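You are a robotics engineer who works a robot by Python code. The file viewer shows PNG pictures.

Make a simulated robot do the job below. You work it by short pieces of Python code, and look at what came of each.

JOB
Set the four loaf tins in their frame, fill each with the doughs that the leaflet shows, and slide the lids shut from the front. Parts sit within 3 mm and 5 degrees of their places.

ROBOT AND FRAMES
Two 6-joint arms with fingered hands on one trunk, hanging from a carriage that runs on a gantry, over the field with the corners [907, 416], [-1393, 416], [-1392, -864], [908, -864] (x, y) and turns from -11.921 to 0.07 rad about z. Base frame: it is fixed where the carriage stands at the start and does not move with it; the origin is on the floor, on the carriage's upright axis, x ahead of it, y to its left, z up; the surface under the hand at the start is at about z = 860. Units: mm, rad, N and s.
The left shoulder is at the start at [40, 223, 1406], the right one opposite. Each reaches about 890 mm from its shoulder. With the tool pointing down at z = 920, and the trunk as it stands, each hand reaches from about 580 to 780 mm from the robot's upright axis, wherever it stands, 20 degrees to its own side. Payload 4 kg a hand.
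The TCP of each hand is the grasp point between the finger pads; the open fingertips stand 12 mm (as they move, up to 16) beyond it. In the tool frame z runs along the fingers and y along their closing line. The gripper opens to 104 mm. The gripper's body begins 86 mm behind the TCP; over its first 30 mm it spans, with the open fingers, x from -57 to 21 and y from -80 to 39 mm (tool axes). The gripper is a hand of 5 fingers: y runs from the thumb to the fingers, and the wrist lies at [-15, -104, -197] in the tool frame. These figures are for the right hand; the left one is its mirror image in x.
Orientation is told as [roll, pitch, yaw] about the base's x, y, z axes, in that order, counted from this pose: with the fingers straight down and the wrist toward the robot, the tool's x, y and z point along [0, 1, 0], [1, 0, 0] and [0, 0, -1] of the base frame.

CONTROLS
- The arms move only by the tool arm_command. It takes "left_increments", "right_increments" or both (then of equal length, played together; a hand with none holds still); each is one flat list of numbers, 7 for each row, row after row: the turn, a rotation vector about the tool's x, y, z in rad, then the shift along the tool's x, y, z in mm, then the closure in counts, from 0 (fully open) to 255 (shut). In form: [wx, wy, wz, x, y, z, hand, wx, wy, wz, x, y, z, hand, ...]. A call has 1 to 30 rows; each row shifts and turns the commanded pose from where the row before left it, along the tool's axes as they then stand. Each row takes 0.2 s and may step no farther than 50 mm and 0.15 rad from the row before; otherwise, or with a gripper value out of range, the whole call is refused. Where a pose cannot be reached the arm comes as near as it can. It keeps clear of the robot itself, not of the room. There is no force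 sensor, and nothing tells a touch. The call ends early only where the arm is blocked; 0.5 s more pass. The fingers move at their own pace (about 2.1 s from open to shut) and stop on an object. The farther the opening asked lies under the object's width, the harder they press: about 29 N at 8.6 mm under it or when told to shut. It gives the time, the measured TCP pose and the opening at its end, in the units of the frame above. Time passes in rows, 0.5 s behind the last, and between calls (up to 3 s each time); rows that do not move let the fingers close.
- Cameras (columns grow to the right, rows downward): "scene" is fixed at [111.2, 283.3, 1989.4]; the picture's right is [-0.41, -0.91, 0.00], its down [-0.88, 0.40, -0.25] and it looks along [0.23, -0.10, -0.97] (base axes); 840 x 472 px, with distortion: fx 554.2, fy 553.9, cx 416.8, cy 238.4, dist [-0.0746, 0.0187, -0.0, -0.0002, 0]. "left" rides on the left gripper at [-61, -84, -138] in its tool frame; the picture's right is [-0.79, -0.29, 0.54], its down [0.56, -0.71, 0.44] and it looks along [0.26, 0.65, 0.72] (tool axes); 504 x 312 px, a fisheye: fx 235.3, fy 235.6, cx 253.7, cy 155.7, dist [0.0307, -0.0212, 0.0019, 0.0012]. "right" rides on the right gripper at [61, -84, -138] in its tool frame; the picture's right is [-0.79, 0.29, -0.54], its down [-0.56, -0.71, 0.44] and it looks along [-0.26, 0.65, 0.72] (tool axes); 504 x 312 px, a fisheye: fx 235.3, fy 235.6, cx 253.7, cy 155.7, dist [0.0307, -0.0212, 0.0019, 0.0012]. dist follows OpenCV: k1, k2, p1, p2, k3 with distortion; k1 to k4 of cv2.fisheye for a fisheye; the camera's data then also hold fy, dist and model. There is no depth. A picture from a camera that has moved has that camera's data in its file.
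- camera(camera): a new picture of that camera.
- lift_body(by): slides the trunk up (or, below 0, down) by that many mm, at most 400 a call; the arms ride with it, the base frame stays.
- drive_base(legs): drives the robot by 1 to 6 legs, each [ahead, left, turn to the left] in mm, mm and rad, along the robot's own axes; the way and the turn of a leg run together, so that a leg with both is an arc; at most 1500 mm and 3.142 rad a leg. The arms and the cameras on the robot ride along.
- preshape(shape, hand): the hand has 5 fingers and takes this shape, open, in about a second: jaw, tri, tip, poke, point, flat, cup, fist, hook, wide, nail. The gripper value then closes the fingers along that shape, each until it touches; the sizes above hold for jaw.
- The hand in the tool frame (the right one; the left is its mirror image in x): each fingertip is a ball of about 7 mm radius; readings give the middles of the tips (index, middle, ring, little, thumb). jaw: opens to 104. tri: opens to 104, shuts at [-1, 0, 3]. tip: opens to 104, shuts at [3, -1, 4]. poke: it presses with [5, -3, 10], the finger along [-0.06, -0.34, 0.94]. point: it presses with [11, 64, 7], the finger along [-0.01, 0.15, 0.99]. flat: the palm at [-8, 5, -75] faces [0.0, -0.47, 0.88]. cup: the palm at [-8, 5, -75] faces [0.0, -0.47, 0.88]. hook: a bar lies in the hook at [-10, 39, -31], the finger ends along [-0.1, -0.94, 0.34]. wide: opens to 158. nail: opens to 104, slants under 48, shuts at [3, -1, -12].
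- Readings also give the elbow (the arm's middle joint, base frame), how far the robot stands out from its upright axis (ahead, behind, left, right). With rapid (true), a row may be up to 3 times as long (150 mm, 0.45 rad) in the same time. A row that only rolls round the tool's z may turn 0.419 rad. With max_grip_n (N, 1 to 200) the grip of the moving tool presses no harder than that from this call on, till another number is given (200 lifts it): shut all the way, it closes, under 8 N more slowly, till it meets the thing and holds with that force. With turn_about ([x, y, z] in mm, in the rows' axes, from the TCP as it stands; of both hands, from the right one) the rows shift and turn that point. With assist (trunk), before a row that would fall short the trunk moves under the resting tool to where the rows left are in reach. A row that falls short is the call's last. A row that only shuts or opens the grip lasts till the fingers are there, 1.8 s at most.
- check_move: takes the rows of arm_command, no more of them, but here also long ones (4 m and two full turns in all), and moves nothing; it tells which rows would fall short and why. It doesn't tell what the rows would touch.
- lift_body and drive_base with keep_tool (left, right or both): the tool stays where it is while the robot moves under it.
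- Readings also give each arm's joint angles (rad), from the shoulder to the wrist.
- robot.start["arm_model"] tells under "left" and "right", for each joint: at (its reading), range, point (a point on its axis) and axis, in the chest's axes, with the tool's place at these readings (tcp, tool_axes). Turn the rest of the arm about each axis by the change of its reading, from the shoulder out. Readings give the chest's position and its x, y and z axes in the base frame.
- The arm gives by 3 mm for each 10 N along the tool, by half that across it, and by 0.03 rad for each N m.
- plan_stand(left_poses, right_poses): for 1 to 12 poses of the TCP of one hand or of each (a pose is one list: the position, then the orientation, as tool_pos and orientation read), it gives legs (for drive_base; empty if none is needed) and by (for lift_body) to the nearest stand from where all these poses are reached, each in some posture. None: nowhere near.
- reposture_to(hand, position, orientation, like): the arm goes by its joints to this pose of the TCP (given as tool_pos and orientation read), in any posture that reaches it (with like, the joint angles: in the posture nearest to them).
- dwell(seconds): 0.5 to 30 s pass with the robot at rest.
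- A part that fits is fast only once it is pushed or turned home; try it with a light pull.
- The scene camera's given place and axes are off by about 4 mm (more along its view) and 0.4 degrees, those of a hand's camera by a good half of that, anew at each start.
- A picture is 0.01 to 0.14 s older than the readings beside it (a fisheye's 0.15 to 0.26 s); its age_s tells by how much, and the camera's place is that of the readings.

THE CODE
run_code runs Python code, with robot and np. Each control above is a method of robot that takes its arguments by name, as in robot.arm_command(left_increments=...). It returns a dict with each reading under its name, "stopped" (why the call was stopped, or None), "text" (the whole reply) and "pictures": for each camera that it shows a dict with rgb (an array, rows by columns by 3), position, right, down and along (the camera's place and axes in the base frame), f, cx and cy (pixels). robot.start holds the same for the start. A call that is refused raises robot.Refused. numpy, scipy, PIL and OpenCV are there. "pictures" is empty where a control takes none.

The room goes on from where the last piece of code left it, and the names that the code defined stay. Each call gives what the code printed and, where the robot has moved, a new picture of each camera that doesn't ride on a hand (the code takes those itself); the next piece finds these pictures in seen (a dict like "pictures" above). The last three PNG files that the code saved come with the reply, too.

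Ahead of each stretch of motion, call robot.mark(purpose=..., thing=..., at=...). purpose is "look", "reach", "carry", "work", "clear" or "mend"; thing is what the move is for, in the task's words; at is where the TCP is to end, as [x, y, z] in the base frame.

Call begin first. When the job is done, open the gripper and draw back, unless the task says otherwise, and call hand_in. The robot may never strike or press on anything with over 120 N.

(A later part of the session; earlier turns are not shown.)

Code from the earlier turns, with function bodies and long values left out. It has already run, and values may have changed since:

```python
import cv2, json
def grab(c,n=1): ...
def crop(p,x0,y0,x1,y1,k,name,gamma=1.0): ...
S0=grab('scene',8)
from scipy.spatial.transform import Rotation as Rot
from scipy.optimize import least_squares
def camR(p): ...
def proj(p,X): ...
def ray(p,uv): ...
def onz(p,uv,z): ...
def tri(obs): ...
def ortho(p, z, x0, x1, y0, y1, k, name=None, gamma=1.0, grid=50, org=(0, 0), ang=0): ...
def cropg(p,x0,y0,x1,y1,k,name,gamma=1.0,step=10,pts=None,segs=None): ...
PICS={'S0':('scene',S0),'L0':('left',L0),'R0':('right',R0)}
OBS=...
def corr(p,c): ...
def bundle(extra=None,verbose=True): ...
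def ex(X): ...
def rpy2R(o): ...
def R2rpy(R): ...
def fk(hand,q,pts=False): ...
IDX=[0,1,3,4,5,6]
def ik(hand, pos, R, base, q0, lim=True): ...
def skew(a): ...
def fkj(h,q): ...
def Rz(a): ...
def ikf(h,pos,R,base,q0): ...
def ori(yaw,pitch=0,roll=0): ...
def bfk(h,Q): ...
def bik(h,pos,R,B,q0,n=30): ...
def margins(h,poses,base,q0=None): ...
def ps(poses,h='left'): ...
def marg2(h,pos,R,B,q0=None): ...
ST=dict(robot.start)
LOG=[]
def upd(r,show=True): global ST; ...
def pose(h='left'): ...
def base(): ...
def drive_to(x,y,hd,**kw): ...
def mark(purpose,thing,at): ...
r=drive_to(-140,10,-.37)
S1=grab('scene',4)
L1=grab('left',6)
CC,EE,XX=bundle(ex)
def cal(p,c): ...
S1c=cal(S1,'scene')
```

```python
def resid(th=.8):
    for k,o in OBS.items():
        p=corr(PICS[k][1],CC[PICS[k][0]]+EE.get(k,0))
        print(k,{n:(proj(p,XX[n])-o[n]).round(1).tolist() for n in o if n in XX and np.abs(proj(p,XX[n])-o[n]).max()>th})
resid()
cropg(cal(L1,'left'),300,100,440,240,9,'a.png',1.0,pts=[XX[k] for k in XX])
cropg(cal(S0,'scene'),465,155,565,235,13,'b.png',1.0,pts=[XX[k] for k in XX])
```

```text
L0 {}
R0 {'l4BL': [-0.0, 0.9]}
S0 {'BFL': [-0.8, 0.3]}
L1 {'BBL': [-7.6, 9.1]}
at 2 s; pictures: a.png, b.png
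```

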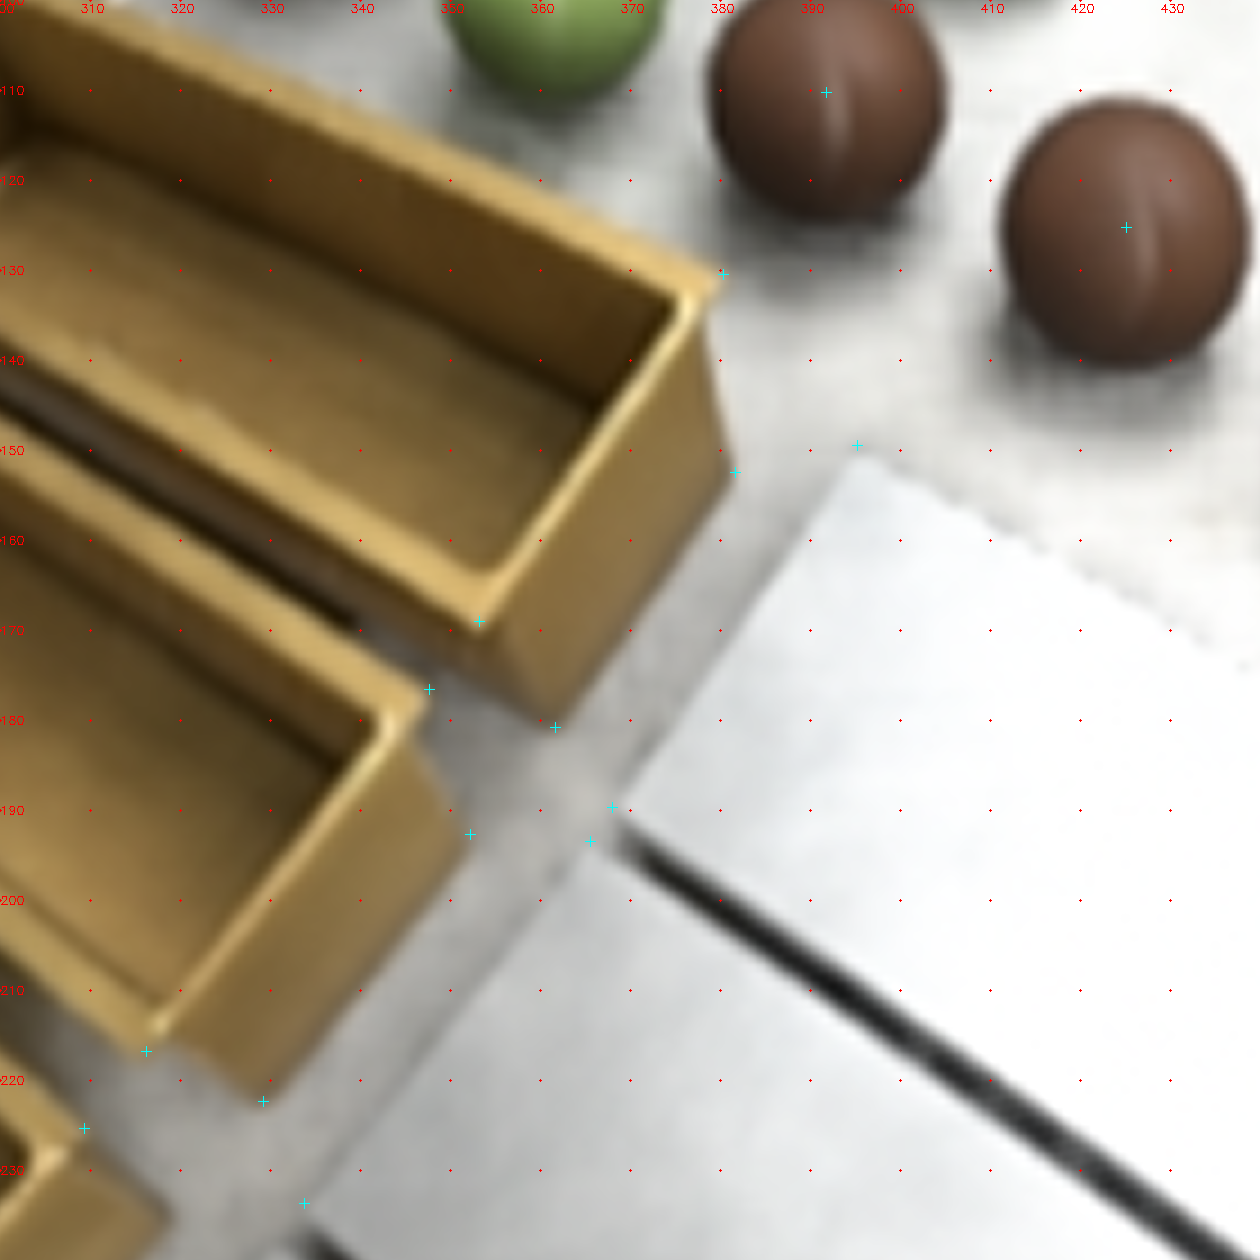

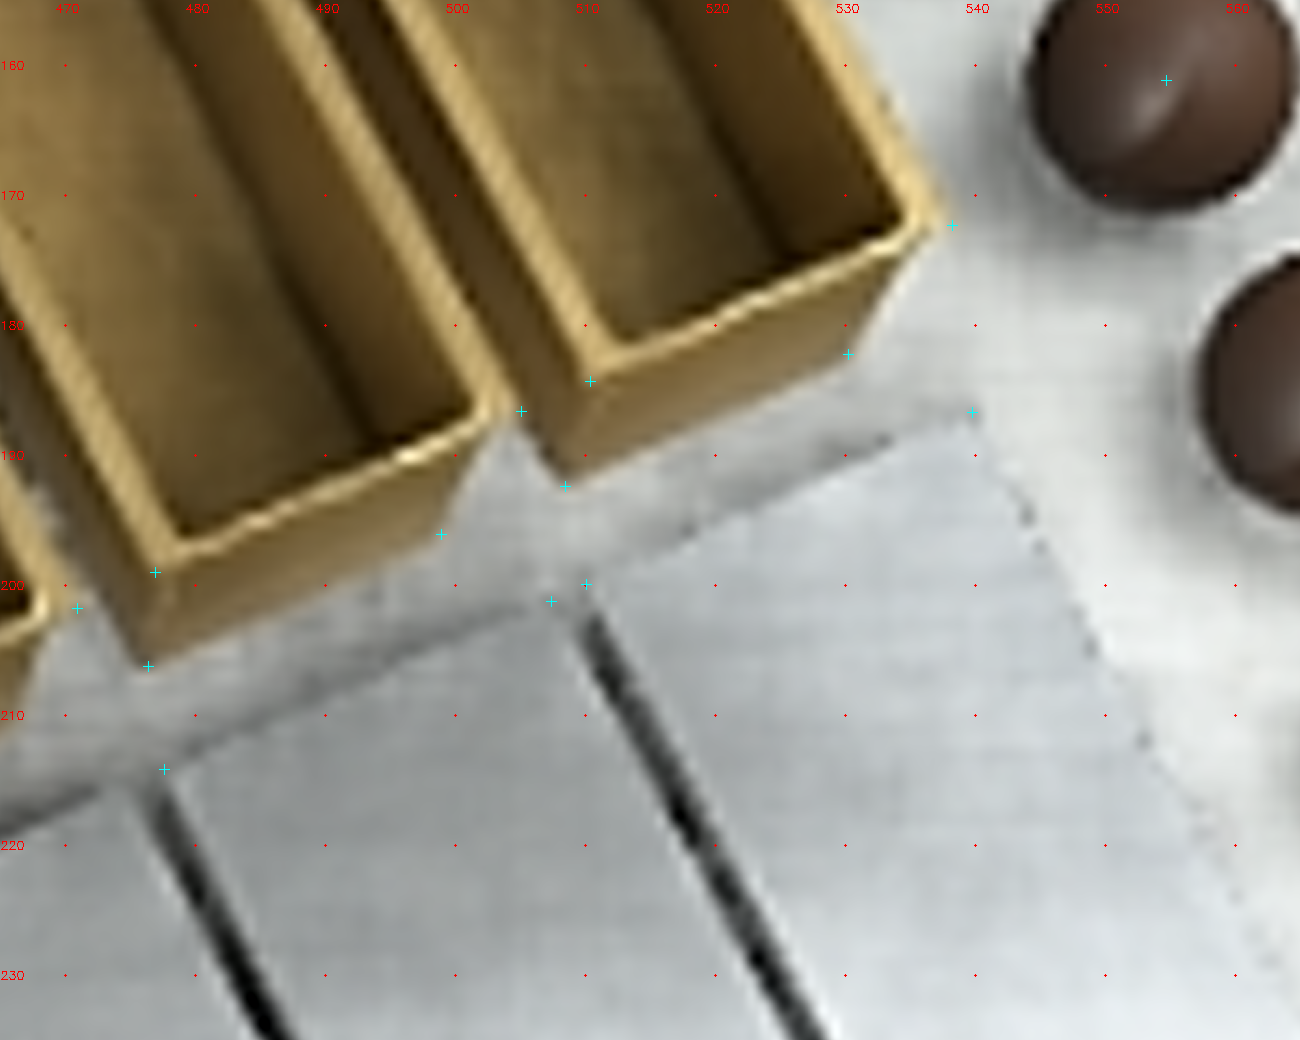

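```python
del OBS['L1']['BBL']
def ex(X):
    r=[]
    for ks,s in [([k for k in X if k[0] in 'ABCD' and len(k)==3],.2),([k for k in X if k[0] in 'gwb' and k not in('g1','w1')],.4),([k for k in X if k[0]=='l'],.2),([k for k in X if k[0]=='k'],.2),([k for k in X if k[1]=='b' and len(k)==4],.2)]:
        z=np.array([X[k][2] for k in ks]); r+=list((z-z.mean())/s)
    return r
CC,EE,XX=bundle(ex)
for k in XX: print(k,XX[k].round(1),end='; ')
print()
tgt=[484,-122,1030]
q,m,_=marg2('left',np.array([tgt],float),ori(-90),[base()]); print(q,m)
mark('reach','first loaf tin',tgt)
r=upd(robot.preshape(shape='tri',hand='left')); print(ST['left_fingertips'])
like=np.zeros(7); like[IDX]=q[0]
try:
    r=upd(robot.reposture_to(hand='left',position=tgt,orientation=[0,0,-np.pi/2],like=like.tolist())); print(r['text'])
except robot.Refused as e: print('refused',e)
```

```text
rms 0.6076473720652988
scene [-9.04  -0.222 -4.529] [-0.169 -1.144 -2.318]
left [ 1.558  0.406 -1.291] [-2.136 -1.104  3.376]
right [ 2.826 -0.268 -1.546] [-1.832 -0.002  0.638]
ABL [572.2 172.6 921.6]; ABR [572.5 107.4 921.6]; AFL [399.3 173.  921.6]; AFR [399.9 107.9 921.6]; BBL [572.6  95.3 921.6]; BBR [572.4  29.7 921.6]; BFL [398.8  97.7 921.6]; BFR [399.   30.6 921.6]; CBL [572.2  17.3 921.6]; CBR [572.4 -48.1 921.6]; CFL [399.2  16.9 921.6]; CFR [399.2 -47.9 921.5]; CbFL [399.3  12.3 869.6]; CbFR [399.6 -42.1 869.6]; DBL [572.  -60.5 921.6]; DBR [ 572.3 -126.2  921.6]; DFL [399.2 -60.1 921.5]; DFR [ 398.7 -125.2  921.6]; DbFL [398.6 -64.4 869.6]; DbFR [ 398.6 -118.2  869.6]; b1 [ 544.8 -196.   881.9]; b2 [ 417.4 -185.3  882. ]; b3 [ 357.6 -185.5  882. ]; g1 [632.4  26.5 877.7]; g2 [ 477.4 -185.3  881.9]; g3 [ 417.5 -255.   882. ]; g4 [ 298.  -254.8  882. ]; k3BL [231.9  -0.2 897.3]; k3BR [232.6 -29.1 897.3]; k3FL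 [219.9  -0.1 897.3]; k3FR [220.1 -28.4 897.3]; k4BL [233.  -78.1 897.3]; k4BR [ 232.6 -105.8  897.3]; k4FL [220.6 -78.3 897.3]; k4FR [ 220.1 -106.1  897.3]; l3BL [379.4  20.4 881.5]; l3BR [378.8 -50.  881.5]; l3FR [203.2 -50.3 881.5]; l4BL [378.8 -55.9 881.6]; l4BR [ 379.2 -128.2  881.5]; l4FL [203.  -56.  881.6]; l4FR [ 203.8 -127.8  881.6]; w1 [ 635.6 -117.2  878.2]; w2 [ 522.7 -268.9  881.9]; w3 [ 297.7 -185.4  881.9]; 
[[ 0.74  -0.135  1.202  0.474 -1.63  -1.014]] [0.267]
t 2.7 L [379.0, 29.2, 1063.8] [ -0.52   0.06 -21.77] w 103.9 q [ 0.182  0.304  2.119 -2.861  1.632 -2.983]
[[-11.3, 58.3, 2.8], [10.5, 59.5, 3.7], [26.0, -7.2, -52.4], [41.3, -10.3, -56.1], [-0.2, -57.7, 1.9]]
t 8.8 L [483.4, -122.7, 1030.2] [  0.     0.06 -90.07] w 103.8 q [ 0.744 -0.143  1.196  0.466 -1.627 -1.014]
clock: 8.8
left_tool_pos: [483.4, -122.7, 1030.2]
left_orientation: [0.0, 0.001, -1.572]
left_gripper_width: 103.8
left_shape: tri
left_fingertips: [[-11.3, 58.3, 2.8], [10.5, 59.5, 3.7], [25.7, -6.8, -55.1], [41.9, -9.9, -61.4], [0.3, -60.1, 2.0]]
left_joint angles: [0.744, -0.143, 0.0, 1.196, 0.466, -1.627, -1.014]
left_elbow: [193.2, 67.3, 1174.5]
right_tool_pos: [232.2, -349.8, 1116.5]
right_orientation: [0.004, 0.001, -0.371]
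right_gripper_width: 103.4
right_shape: jaw
right_fingertips: [[10.7, 57.5, 3.4], [-9.6, 58.6, 4.1], [-31.1, 59.5, -0.1], [-55.4, 55.1, -17.3], [0.1, -60.4, 2.0]]
right_joint angles: [0.302, 0.286, 0.0, 2.176, -2.861, 1.81, -2.974]
right_elbow: [-102.2, -349.3, 1099.6]
trunk travel left (down, up): [-579.0, 221.0]
robot x, y, heading: [-141.6, 9.4, -0.377]
stands out: [697.0, 94.0, 286.0, 383.0]
chest position: [-141.3, 12.1, 1406.1]
chest axes: [[0.9313, -0.3643, 0.0], [0.3643, 0.9313, 0.0], [0.0, 0.0, 1.0]]
at 9 s; pictures: scene
```

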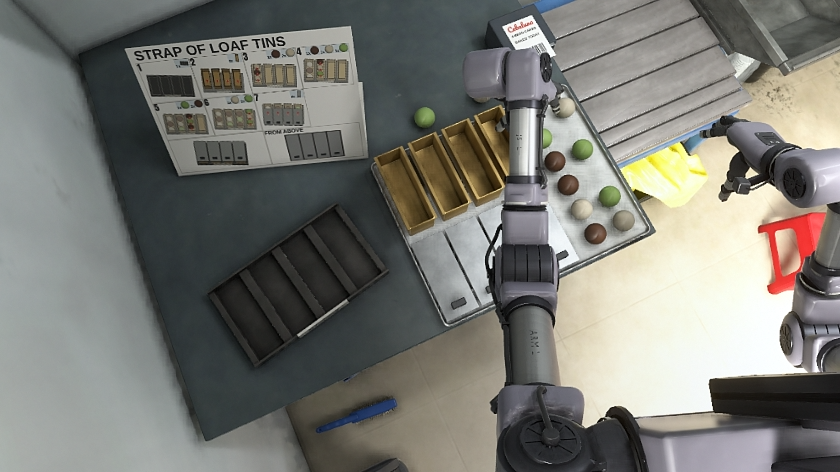

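```python
L2=grab('left',6); S2=grab('scene',4)
cropg(cal(L2,'left'),0,0,504,312,3,'a.png',1.0,step=0,pts=[XX[k] for k in XX])
cropg(cal(L2,'left'),190,140,400,312,8,'b.png',1.0,pts=[XX[k] for k in XX])
cropg(cal(L2,'left'),290,60,504,290,6,'c.png',1.0,pts=[XX[k] for k in XX])
```

```text
at 9 s; pictures: a.png, b.png, c.png
```

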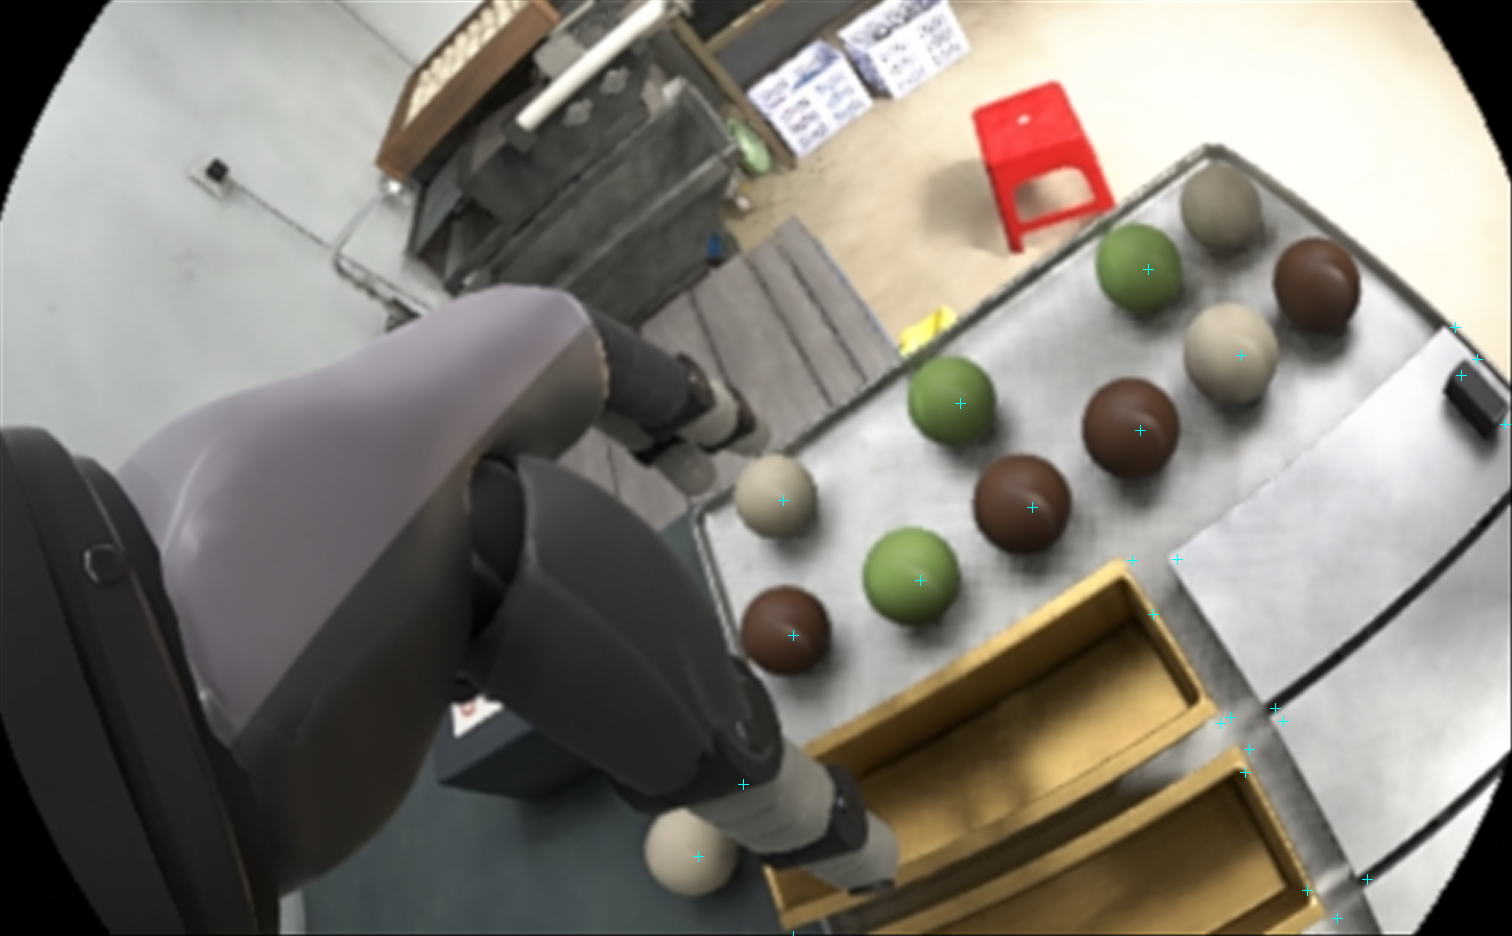

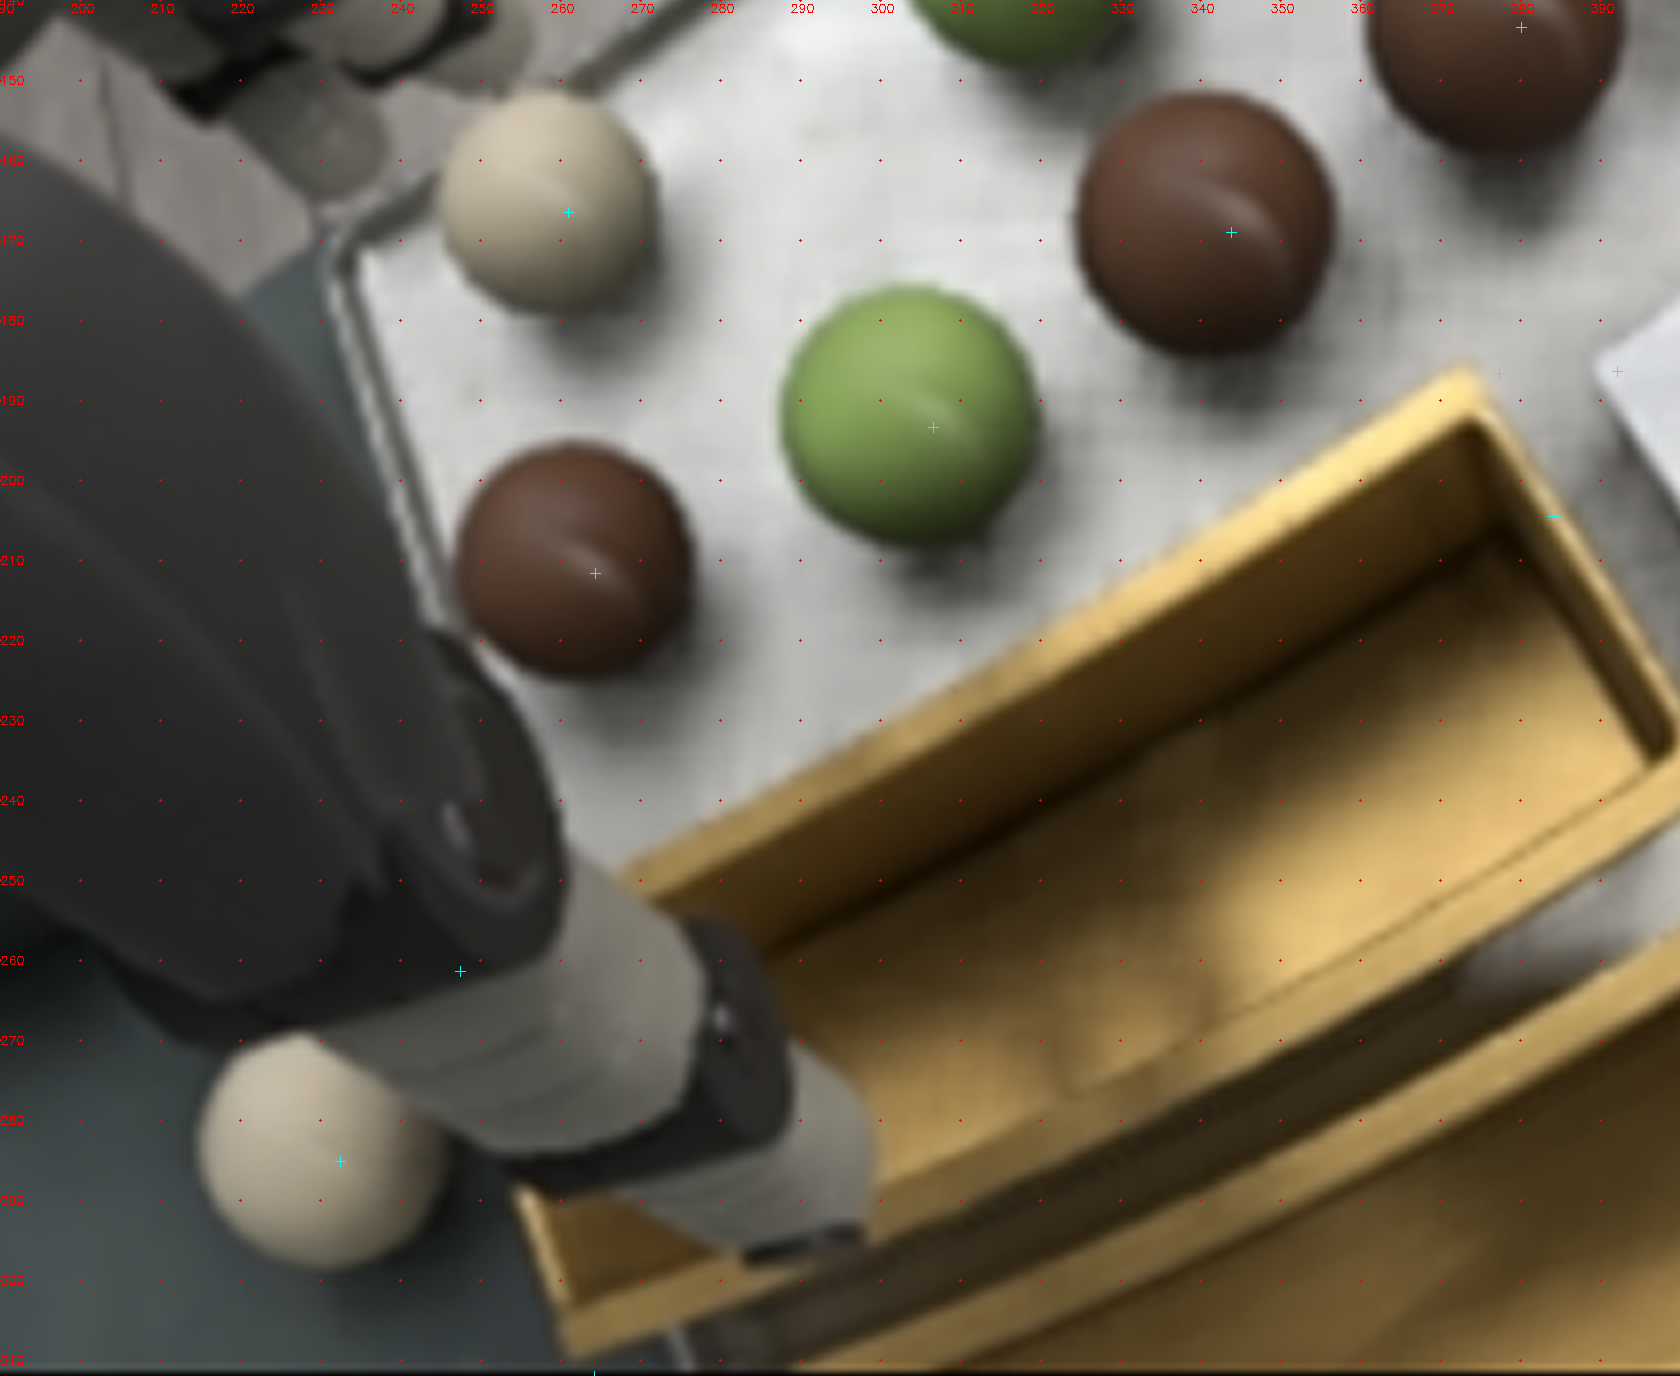

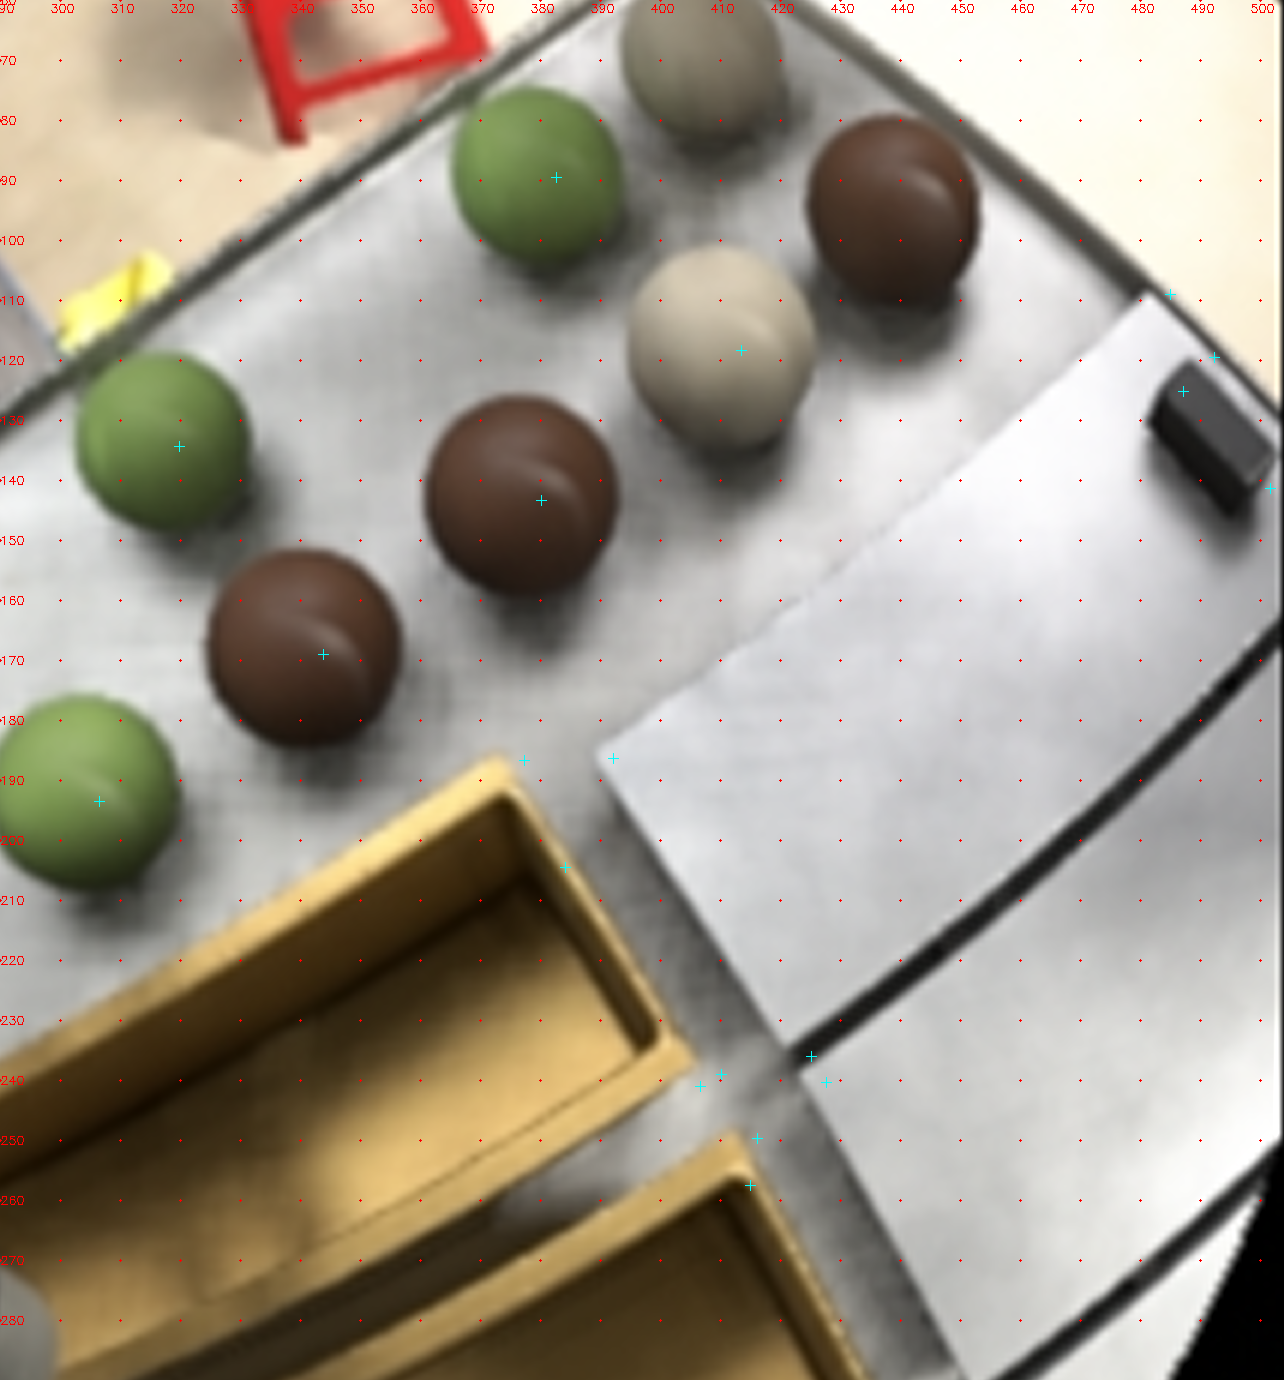

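```python
from scipy.ndimage import map_coordinates, gaussian_filter1d
def samp(img,uv):
    uv=np.asarray(uv,np.float32); sh=uv.shape[:-1]; u=uv.reshape(1,-1,2) if uv.ndim!=3 else uv
    return cv2.remap(img,u[...,0],u[...,1],cv2.INTER_CUBIC,borderMode=cv2.BORDER_REPLICATE).reshape(sh+img.shape[2:])
def rays(p,UV): return np.array([ray(p,u) for u in UV])
def fitball(p,uv,ang,w=2.5):
    img=p['rgb'].astype(np.float32); a=ray(p,uv)
    for it in range(2):
        e1=np.cross(a,[1,0,0]); e1/=np.linalg.norm(e1); e2=np.cross(a,e1); t=np.linspace(0,2*np.pi,60,endpoint=False)
        D=np.cos(t)[:,None]*e1+np.sin(t)[:,None]*e2; s=np.arange(-w,w+.01,.1)/p['f']
        V=a*np.cos(ang+s)[None,:,None]+D[:,None,:]*np.sin(ang+s)[None,:,None]
        UV=proj(p,p['position']+500*V); c=samp(img,UV); g=np.linalg.norm(gaussian_filter1d(c,3,axis=1,order=1,mode='nearest'),axis=2)
        i=g.argmax(1); ok=(i>2)&(i<len(s)-3)&(UV[:,0,0]<p['rgb'].shape[1]-4)&(UV[:,0,1]<p['rgb'].shape[0]-4); Pn=V[np.arange(60),i][ok]; wt=np.minimum(1,g.max(1)[ok]/np.median(g.max(1)))
        def f(x):
            aa=a+x[0]*e1+x[1]*e2; aa/=np.linalg.norm(aa); return wt*(np.arccos(Pn@aa)-x[2])*p['f']
        r=least_squares(f,[0,0,ang],loss='cauchy',f_scale=.25); a=a+r.x[0]*e1+r.x[1]*e2; a/=np.linalg.norm(a); ang=r.x[2]; w=1.6
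    return proj(p,p['position']+500*a),ang,np.median(np.abs(r.fun))
PICS['L2']=('left',L2)
OBS['L2']=dict(w2=(258.6,165.4),b1=(262,210.1),g2=(303.8,192),b2=(340.8,168),w1=(230.3,283.8),DFR=(373.5,185.3),DBL=(261.3,310.3),g3=(317.2,133.7),b3=(377,142.7),w3=(410.3,118),g4=(379.7,89.3),b4=(438.8,95),w4=(406.8,69.2),DFL=(406,238),CFR=(412.5,248.2),l4BR=(388.8,185.8),l4BL=(421.2,235.3),l3BR=(423.3,239),l4FR=(481.7,108.3),k4FR=(488.7,119.5),k4BR=(483.7,124.3),k4BL=(497.8,141.2))
OBS['S0'].update(b4=(595,233),w4=(623.4,220.2))
RAD={}
for k,o in OBS.items():
    p=PICS[k][1]
    for n in o:
        if n[0] in 'gwb':
            d=np.linalg.norm(onz(p,o[n],882)-p['position']); uv,a,e=fitball(p,o[n],np.arcsin(22/d))
            if np.abs(uv-o[n]).max()<1: print(k,n,(uv-o[n]).round(1),round(d*np.sin(a),1),end='; '); o[n]=tuple(uv)
            else: print(k,n,'bad',end='; ')
print()
CC,EE,XX=bundle(ex); resid(); print({k:np.r_[v[:3]*1000,v[3:]].round(1) for k,v in EE.items()})
for k in XX: print(k,XX[k].round(1),end='; ')
```

```text
L0 g1 [-0.2 -0. ] 22.7; L0 w1 [ 0. -0.] 22.5; L0 b1 [-0.1 -0.4] 22.2; R0 g1 [-0.3 -0. ] 22.3; R0 w1 [-0.1 -0. ] 22.5; R0 b1 [-0.2  0.3] 22.2; R0 g2 [-0.2  0.1] 22.7; R0 b2 [-0.1 -0. ] 22.3; R0 g3 [-0.   0.1] 22.6; R0 w2 [-0.2  0.1] 23.0; S0 g1 [-0.1  0.1] 22.4; S0 w1 [-0.1  0.2] 22.3; S0 b1 [-0.3  0. ] 22.3; S0 g2 [0.1 0.1] 22.5; S0 b2 [-0.2  0.1] 22.4; S0 g3 [-0.2 -0. ] 22.5; S0 w2 [-0.3 -0. ] 22.7; S0 b3 [-0.3  0. ] 22.4; S0 w3 [-0.3 -0.2] 22.5; S0 g4 [-0.2  0.2] 22.6; S0 b4 [-0.1  0.3] 22.4; S0 w4 [-0.3 -0.3] 22.1; L1 w2 [-0.2  0.1] 23.0; L1 b1 [-0.1  0.1] 22.3; L1 g2 [-0.2  0.1] 22.9; L1 g3 [0.  0.3] 22.7; L1 b2 [-0.1 -0. ] 22.3; L1 b3 [-0.3  0.2] 22.3; L1 w3 [-0.1  0.2] 22.8; L1 g4 [-0.   0.1] 22.6; L1 w1 [ 0.  -0.1] 22.2; L2 w2 [-0.   0.2] 22.7;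 L2 b1 [-0.2  0.1] 22.3; L2 g2 [-0.1  0.1] 22.5; L2 b2 [-0.3  0.1] 22.3; L2 w1 [ 0.  -0.4] 22.3; L2 g3 [-0.2 -0.1] 22.5; L2 b3 [-0.2  0.1] 22.4; L2 w3 [-0.2 -0.1] 22.8; L2 g4 [-0.3 -0.1] 22.6; L2 b4 [0.  0.1] 22.4; L2 w4 bad; 
rms 0.6101256703004082
scene [-9.307 -2.901 -4.477] [-0.81  -1.178 -4.524]
left [ 1.968 -1.922 -0.685] [-0.347 -2.491  3.247]
right [ 2.883 -1.691 -0.282] [0.156 1.676 1.034]
L0 {}
R0 {'CFR': [-0.8, -0.1]}
S0 {'BFL': [-0.9, 0.3], 'l4BL': [-0.8, -0.1]}
L1 {}
L2 {}
{'L0': array([ 1.4,  0.2, -1. , -0. ,  0.6,  0. ]), 'R0': array([ 0.4, -0.3, -0. ,  0. ,  0.1,  0. ]), 'L1': array([-1.6,  0.3,  0.8, -0.1, -1. ,  0.2]), 'L2': array([ 0.4, -0.9,  0. ,  0.1,  0. , -0.2])}
ABL [572.3 170.  920.5]; ABR [572.6 104.6 920.5]; AFL [399.1 170.6 920.5]; AFR [399.6 105.3 920.5]; BBL [572.7  92.5 920.6]; BBR [572.5  26.8 920.6]; BFL [398.6  95.  920.5]; BFR [398.8  27.6 920.6]; CBL [572.3  14.4 920.6]; CBR [572.6 -51.3 920.6]; CFL [398.9  13.9 920.5]; CFR [398.7 -50.9 920.5]; CbFL [398.9   9.2 868.6]; CbFR [399.2 -45.3 868.6]; DBL [572.2 -63.6 920.6]; DBR [ 572.5 -129.6  920.6]; DFL [399.  -63.2 920.5]; DFR [ 398.4 -128.7  920.5]; DbFL [398.2 -67.7 868.6]; DbFR [ 398.2 -121.6  868.6]; b1 [ 544.8 -199.7  881.1]; b2 [ 417.2 -188.9  881.1]; b3 [ 357.4 -188.8  881. ]; b4 [ 237.8 -188.8  881. ]; g1 [632.4  23.9 876.7]; g2 [ 477.1 -188.9  881.1]; g3 [ 417.2 -258.9  881.1]; g4 [ 297.4 -258.8  881. ]; k3BL [231.   -3.3 895.1]; k3BR [231.7 -32.4 895.1]; k3FL [219.   -3.2 895.1]; k3FR [219.1 -31.7 895.1]; k4BL [232.3 -81.7 895.1]; k4BR [ 231.5 -109.8  895.2]; k4FL [219.7 -82.  895.1]; k4FR [ 219.3 -109.8  895.1]; l3BL [379.1  17.3 880. ]; l3BR [378.7 -53.5 879.9]; l3FR [202.2 -53.6 880. ]; l4BL [378.7 -59.  880. ]; l4BR [ 378.9 -131.6  879.9]; l4FL [202.  -59.4 880. ]; l4FR [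 202.8 -131.6  880. ]; w1 [ 635.6 -120.5  877.3]; w2 [ 522.8 -272.5  881. ]; w3 [ 297.4 -188.9  881. ]; w4 [ 237.9 -258.6  881.1];
at 9 s; pictures: none, as the robot has not moved
```

```python
def pc(k): return corr(PICS[k][1],CC[PICS[k][0]]+EE.get(k,0))
def vis_boxes(Pl,cl,boxes,eps=.25):
    d=cl-Pl; d=d/np.linalg.norm(d,axis=1)[:,None]; d=np.where(np.abs(d)<1e-9,1e-9,d); ok=np.ones(len(Pl),bool)
    for lo,hi in boxes:
        t1=(np.array(lo)+eps-Pl)/d; t2=(np.array(hi)-eps-Pl)/d
        tn=np.minimum(t1,t2).max(1); tf=np.maximum(t1,t2).min(1); ok&=~((tf>tn)&(tf>0))
    return ok
def gold(c):
    c=c.astype(float); return (c[...,0]-c[...,2])/(c.sum(-1)+20)>.13
def snap(p,Pw,Tw,w,test=None,minq=1.5,pol=None):
    img=p['rgb'].astype(np.float32); H,W=img.shape[:2]
    uv=proj(p,Pw); t=proj(p,Pw+Tw)-uv; t/=np.linalg.norm(t,axis=1)[:,None]+1e-9; n=np.c_[-t[:,1],t[:,0]]
    s=np.arange(-w-1.5,w+1.51,.1); c=0
    for o in (-1,0,1): c=c+samp(img,uv[:,None]+n[:,None]*s[None,:,None]+o*t[:,None])/3
    g3=gaussian_filter1d(c,3,axis=1,order=1,mode='nearest')*10; g=np.linalg.norm(g3,axis=2)
    if pol is not None:
        sg=np.sign(((proj(p,Pw+pol)-uv)*n).sum(1)); g=np.maximum(0,g3.sum(2)/1.732*sg[:,None])
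    gi=g[:,15:-15]; i=gi.argmax(1); q=gi.max(1); j=i+15; a=np.arange(len(uv))
    ok=(i>0)&(i<gi.shape[1]-1)&(q>minq)&(uv[:,0]>4)&(uv[:,0]<W-5)&(uv[:,1]>4)&(uv[:,1]<H-5)
    if p['model']=='fisheye': ok&=np.hypot(uv[:,0]-p['cx'],uv[:,1]-p['cy'])<262
    if test is not None: ok&=test(c[a,j-14],c[a,j+14])
    return uv+n*s[j][:,None],n,ok,q
TD=dict(L=173.,W=65.5,Wb=57.,ti=3.,te=3.,H=60.,fl=3.,tf=3.)
def tin_edges(D):
    l,w,wb=D['L']/2,D['W']/2,D['Wb']/2; wi=wb-D['ti']; li=l-D['te']; H=D['H']; F=-H+D['fl']; E={}
    for s,nm in((1,'L'),(-1,'R')):
        E['rimo'+nm]=((-l,s*w,0),(l,s*w,0)); E['rimu'+nm]=((-l,s*w,-D['tf']),(l,s*w,-D['tf'])); E['rimi'+nm]=((-li,s*wi,0),(li,s*wi,0)); E['flo'+nm]=((-li,s*wi,F),(li,s*wi,F)); E['bot'+nm]=((-l,s*wb,-H),(l,s*wb,-H))
    for s,nm in((1,'B'),(-1,'F')):
        E['rimo'+nm]=((s*l,-w,0),(s*l,w,0)); E['rimi'+nm]=((s*li,-wi,0),(s*li,wi,0)); E['flo'+nm]=((s*li,-wi,F),(s*li,wi,F)); E['bot'+nm]=((s*l,-wb,-H),(s*l,wb,-H))
        for s2,n2 in((1,'L'),(-1,'R')): E['ver'+nm+n2]=((s*l,s2*wb,-H),(s*l,s2*wb,-6))
    return {k:np.array(v,float) for k,v in E.items()}
def tin_boxes(D):
    l,w,wb=D['L']/2,D['W']/2,D['Wb']/2; wi=wb-D['ti']; li=l-D['te']; H=D['H']
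    return [((-l,wi,-H),(l,wb,0)),((-l,-wb,-H),(l,-wi,0)),((li,-wb,-H),(l,wb,0)),((-l,-wb,-H),(-li,wb,0)),((-l,-wb,-H),(l,wb,-H+D['fl'])),((-l,wi,-D['tf']),(l,w,0)),((-l,-w,-D['tf']),(l,-wi,0))]
def T6(x): return np.array(x[:3],float),Rot.from_euler('xyz',x[3:6]).as_matrix()
def vis_segs(p,E,boxes,t,R,others=()):
    out=[]; cl=R.T@(p['position']-t)
    for k,(A,B) in E.items():
        P_=np.linspace(A,B,41); v=vis_boxes(P_,cl,boxes); Pw=P_@R.T+t
        for t2,R2,b2 in others: v&=vis_boxes((Pw-t2)@R2,R2.T@(p['position']-t2),b2)
        i=0
        while i<40:
            if v[i] and v[i+1]:
                j=i
                while j<40 and v[j+1]: j+=1
                out.append((Pw[i],Pw[j])); i=j
            i+=1
    return out
TIN={n:np.r_[np.mean([XX[n+c] for c in('BL','BR','FL','FR')],0),0,0,0] for n in 'ABCD'}
print(TIN)
def alltins(p):
    o=[]
    for n in TIN: o+=vis_segs(p,tin_edges(TD),tin_boxes(TD),*T6(TIN[n]),others=[T6(TIN[m])+(tin_boxes(TD),) for m in TIN if m!=n])
    return o
cropg(pc('L2'),250,170,450,312,8,'a.png',.8,step=0,segs=alltins(pc('L2')))
cropg(pc('L1'),230,85,400,245,9,'b.png',.8,step=0,segs=alltins(pc('L1')))
cropg(pc('S0'),400,95,545,230,10,'c.png',.8,step=0,segs=alltins(pc('S0')))
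```

```text
{'A': array([485.898, 137.625, 920.529,   0.   ,   0.   ,   0.   ]), 'B': array([485.652,  60.49 , 920.562,   0.   ,   0.   ,   0.   ]), 'C': array([485.641, -18.488, 920.545,   0.   ,   0.   ,   0.   ]), 'D': array([485.505, -96.269, 920.542,   0.   ,   0.   ,   0.   ])}
at 9 s; pictures: a.png, b.png, c.png
```

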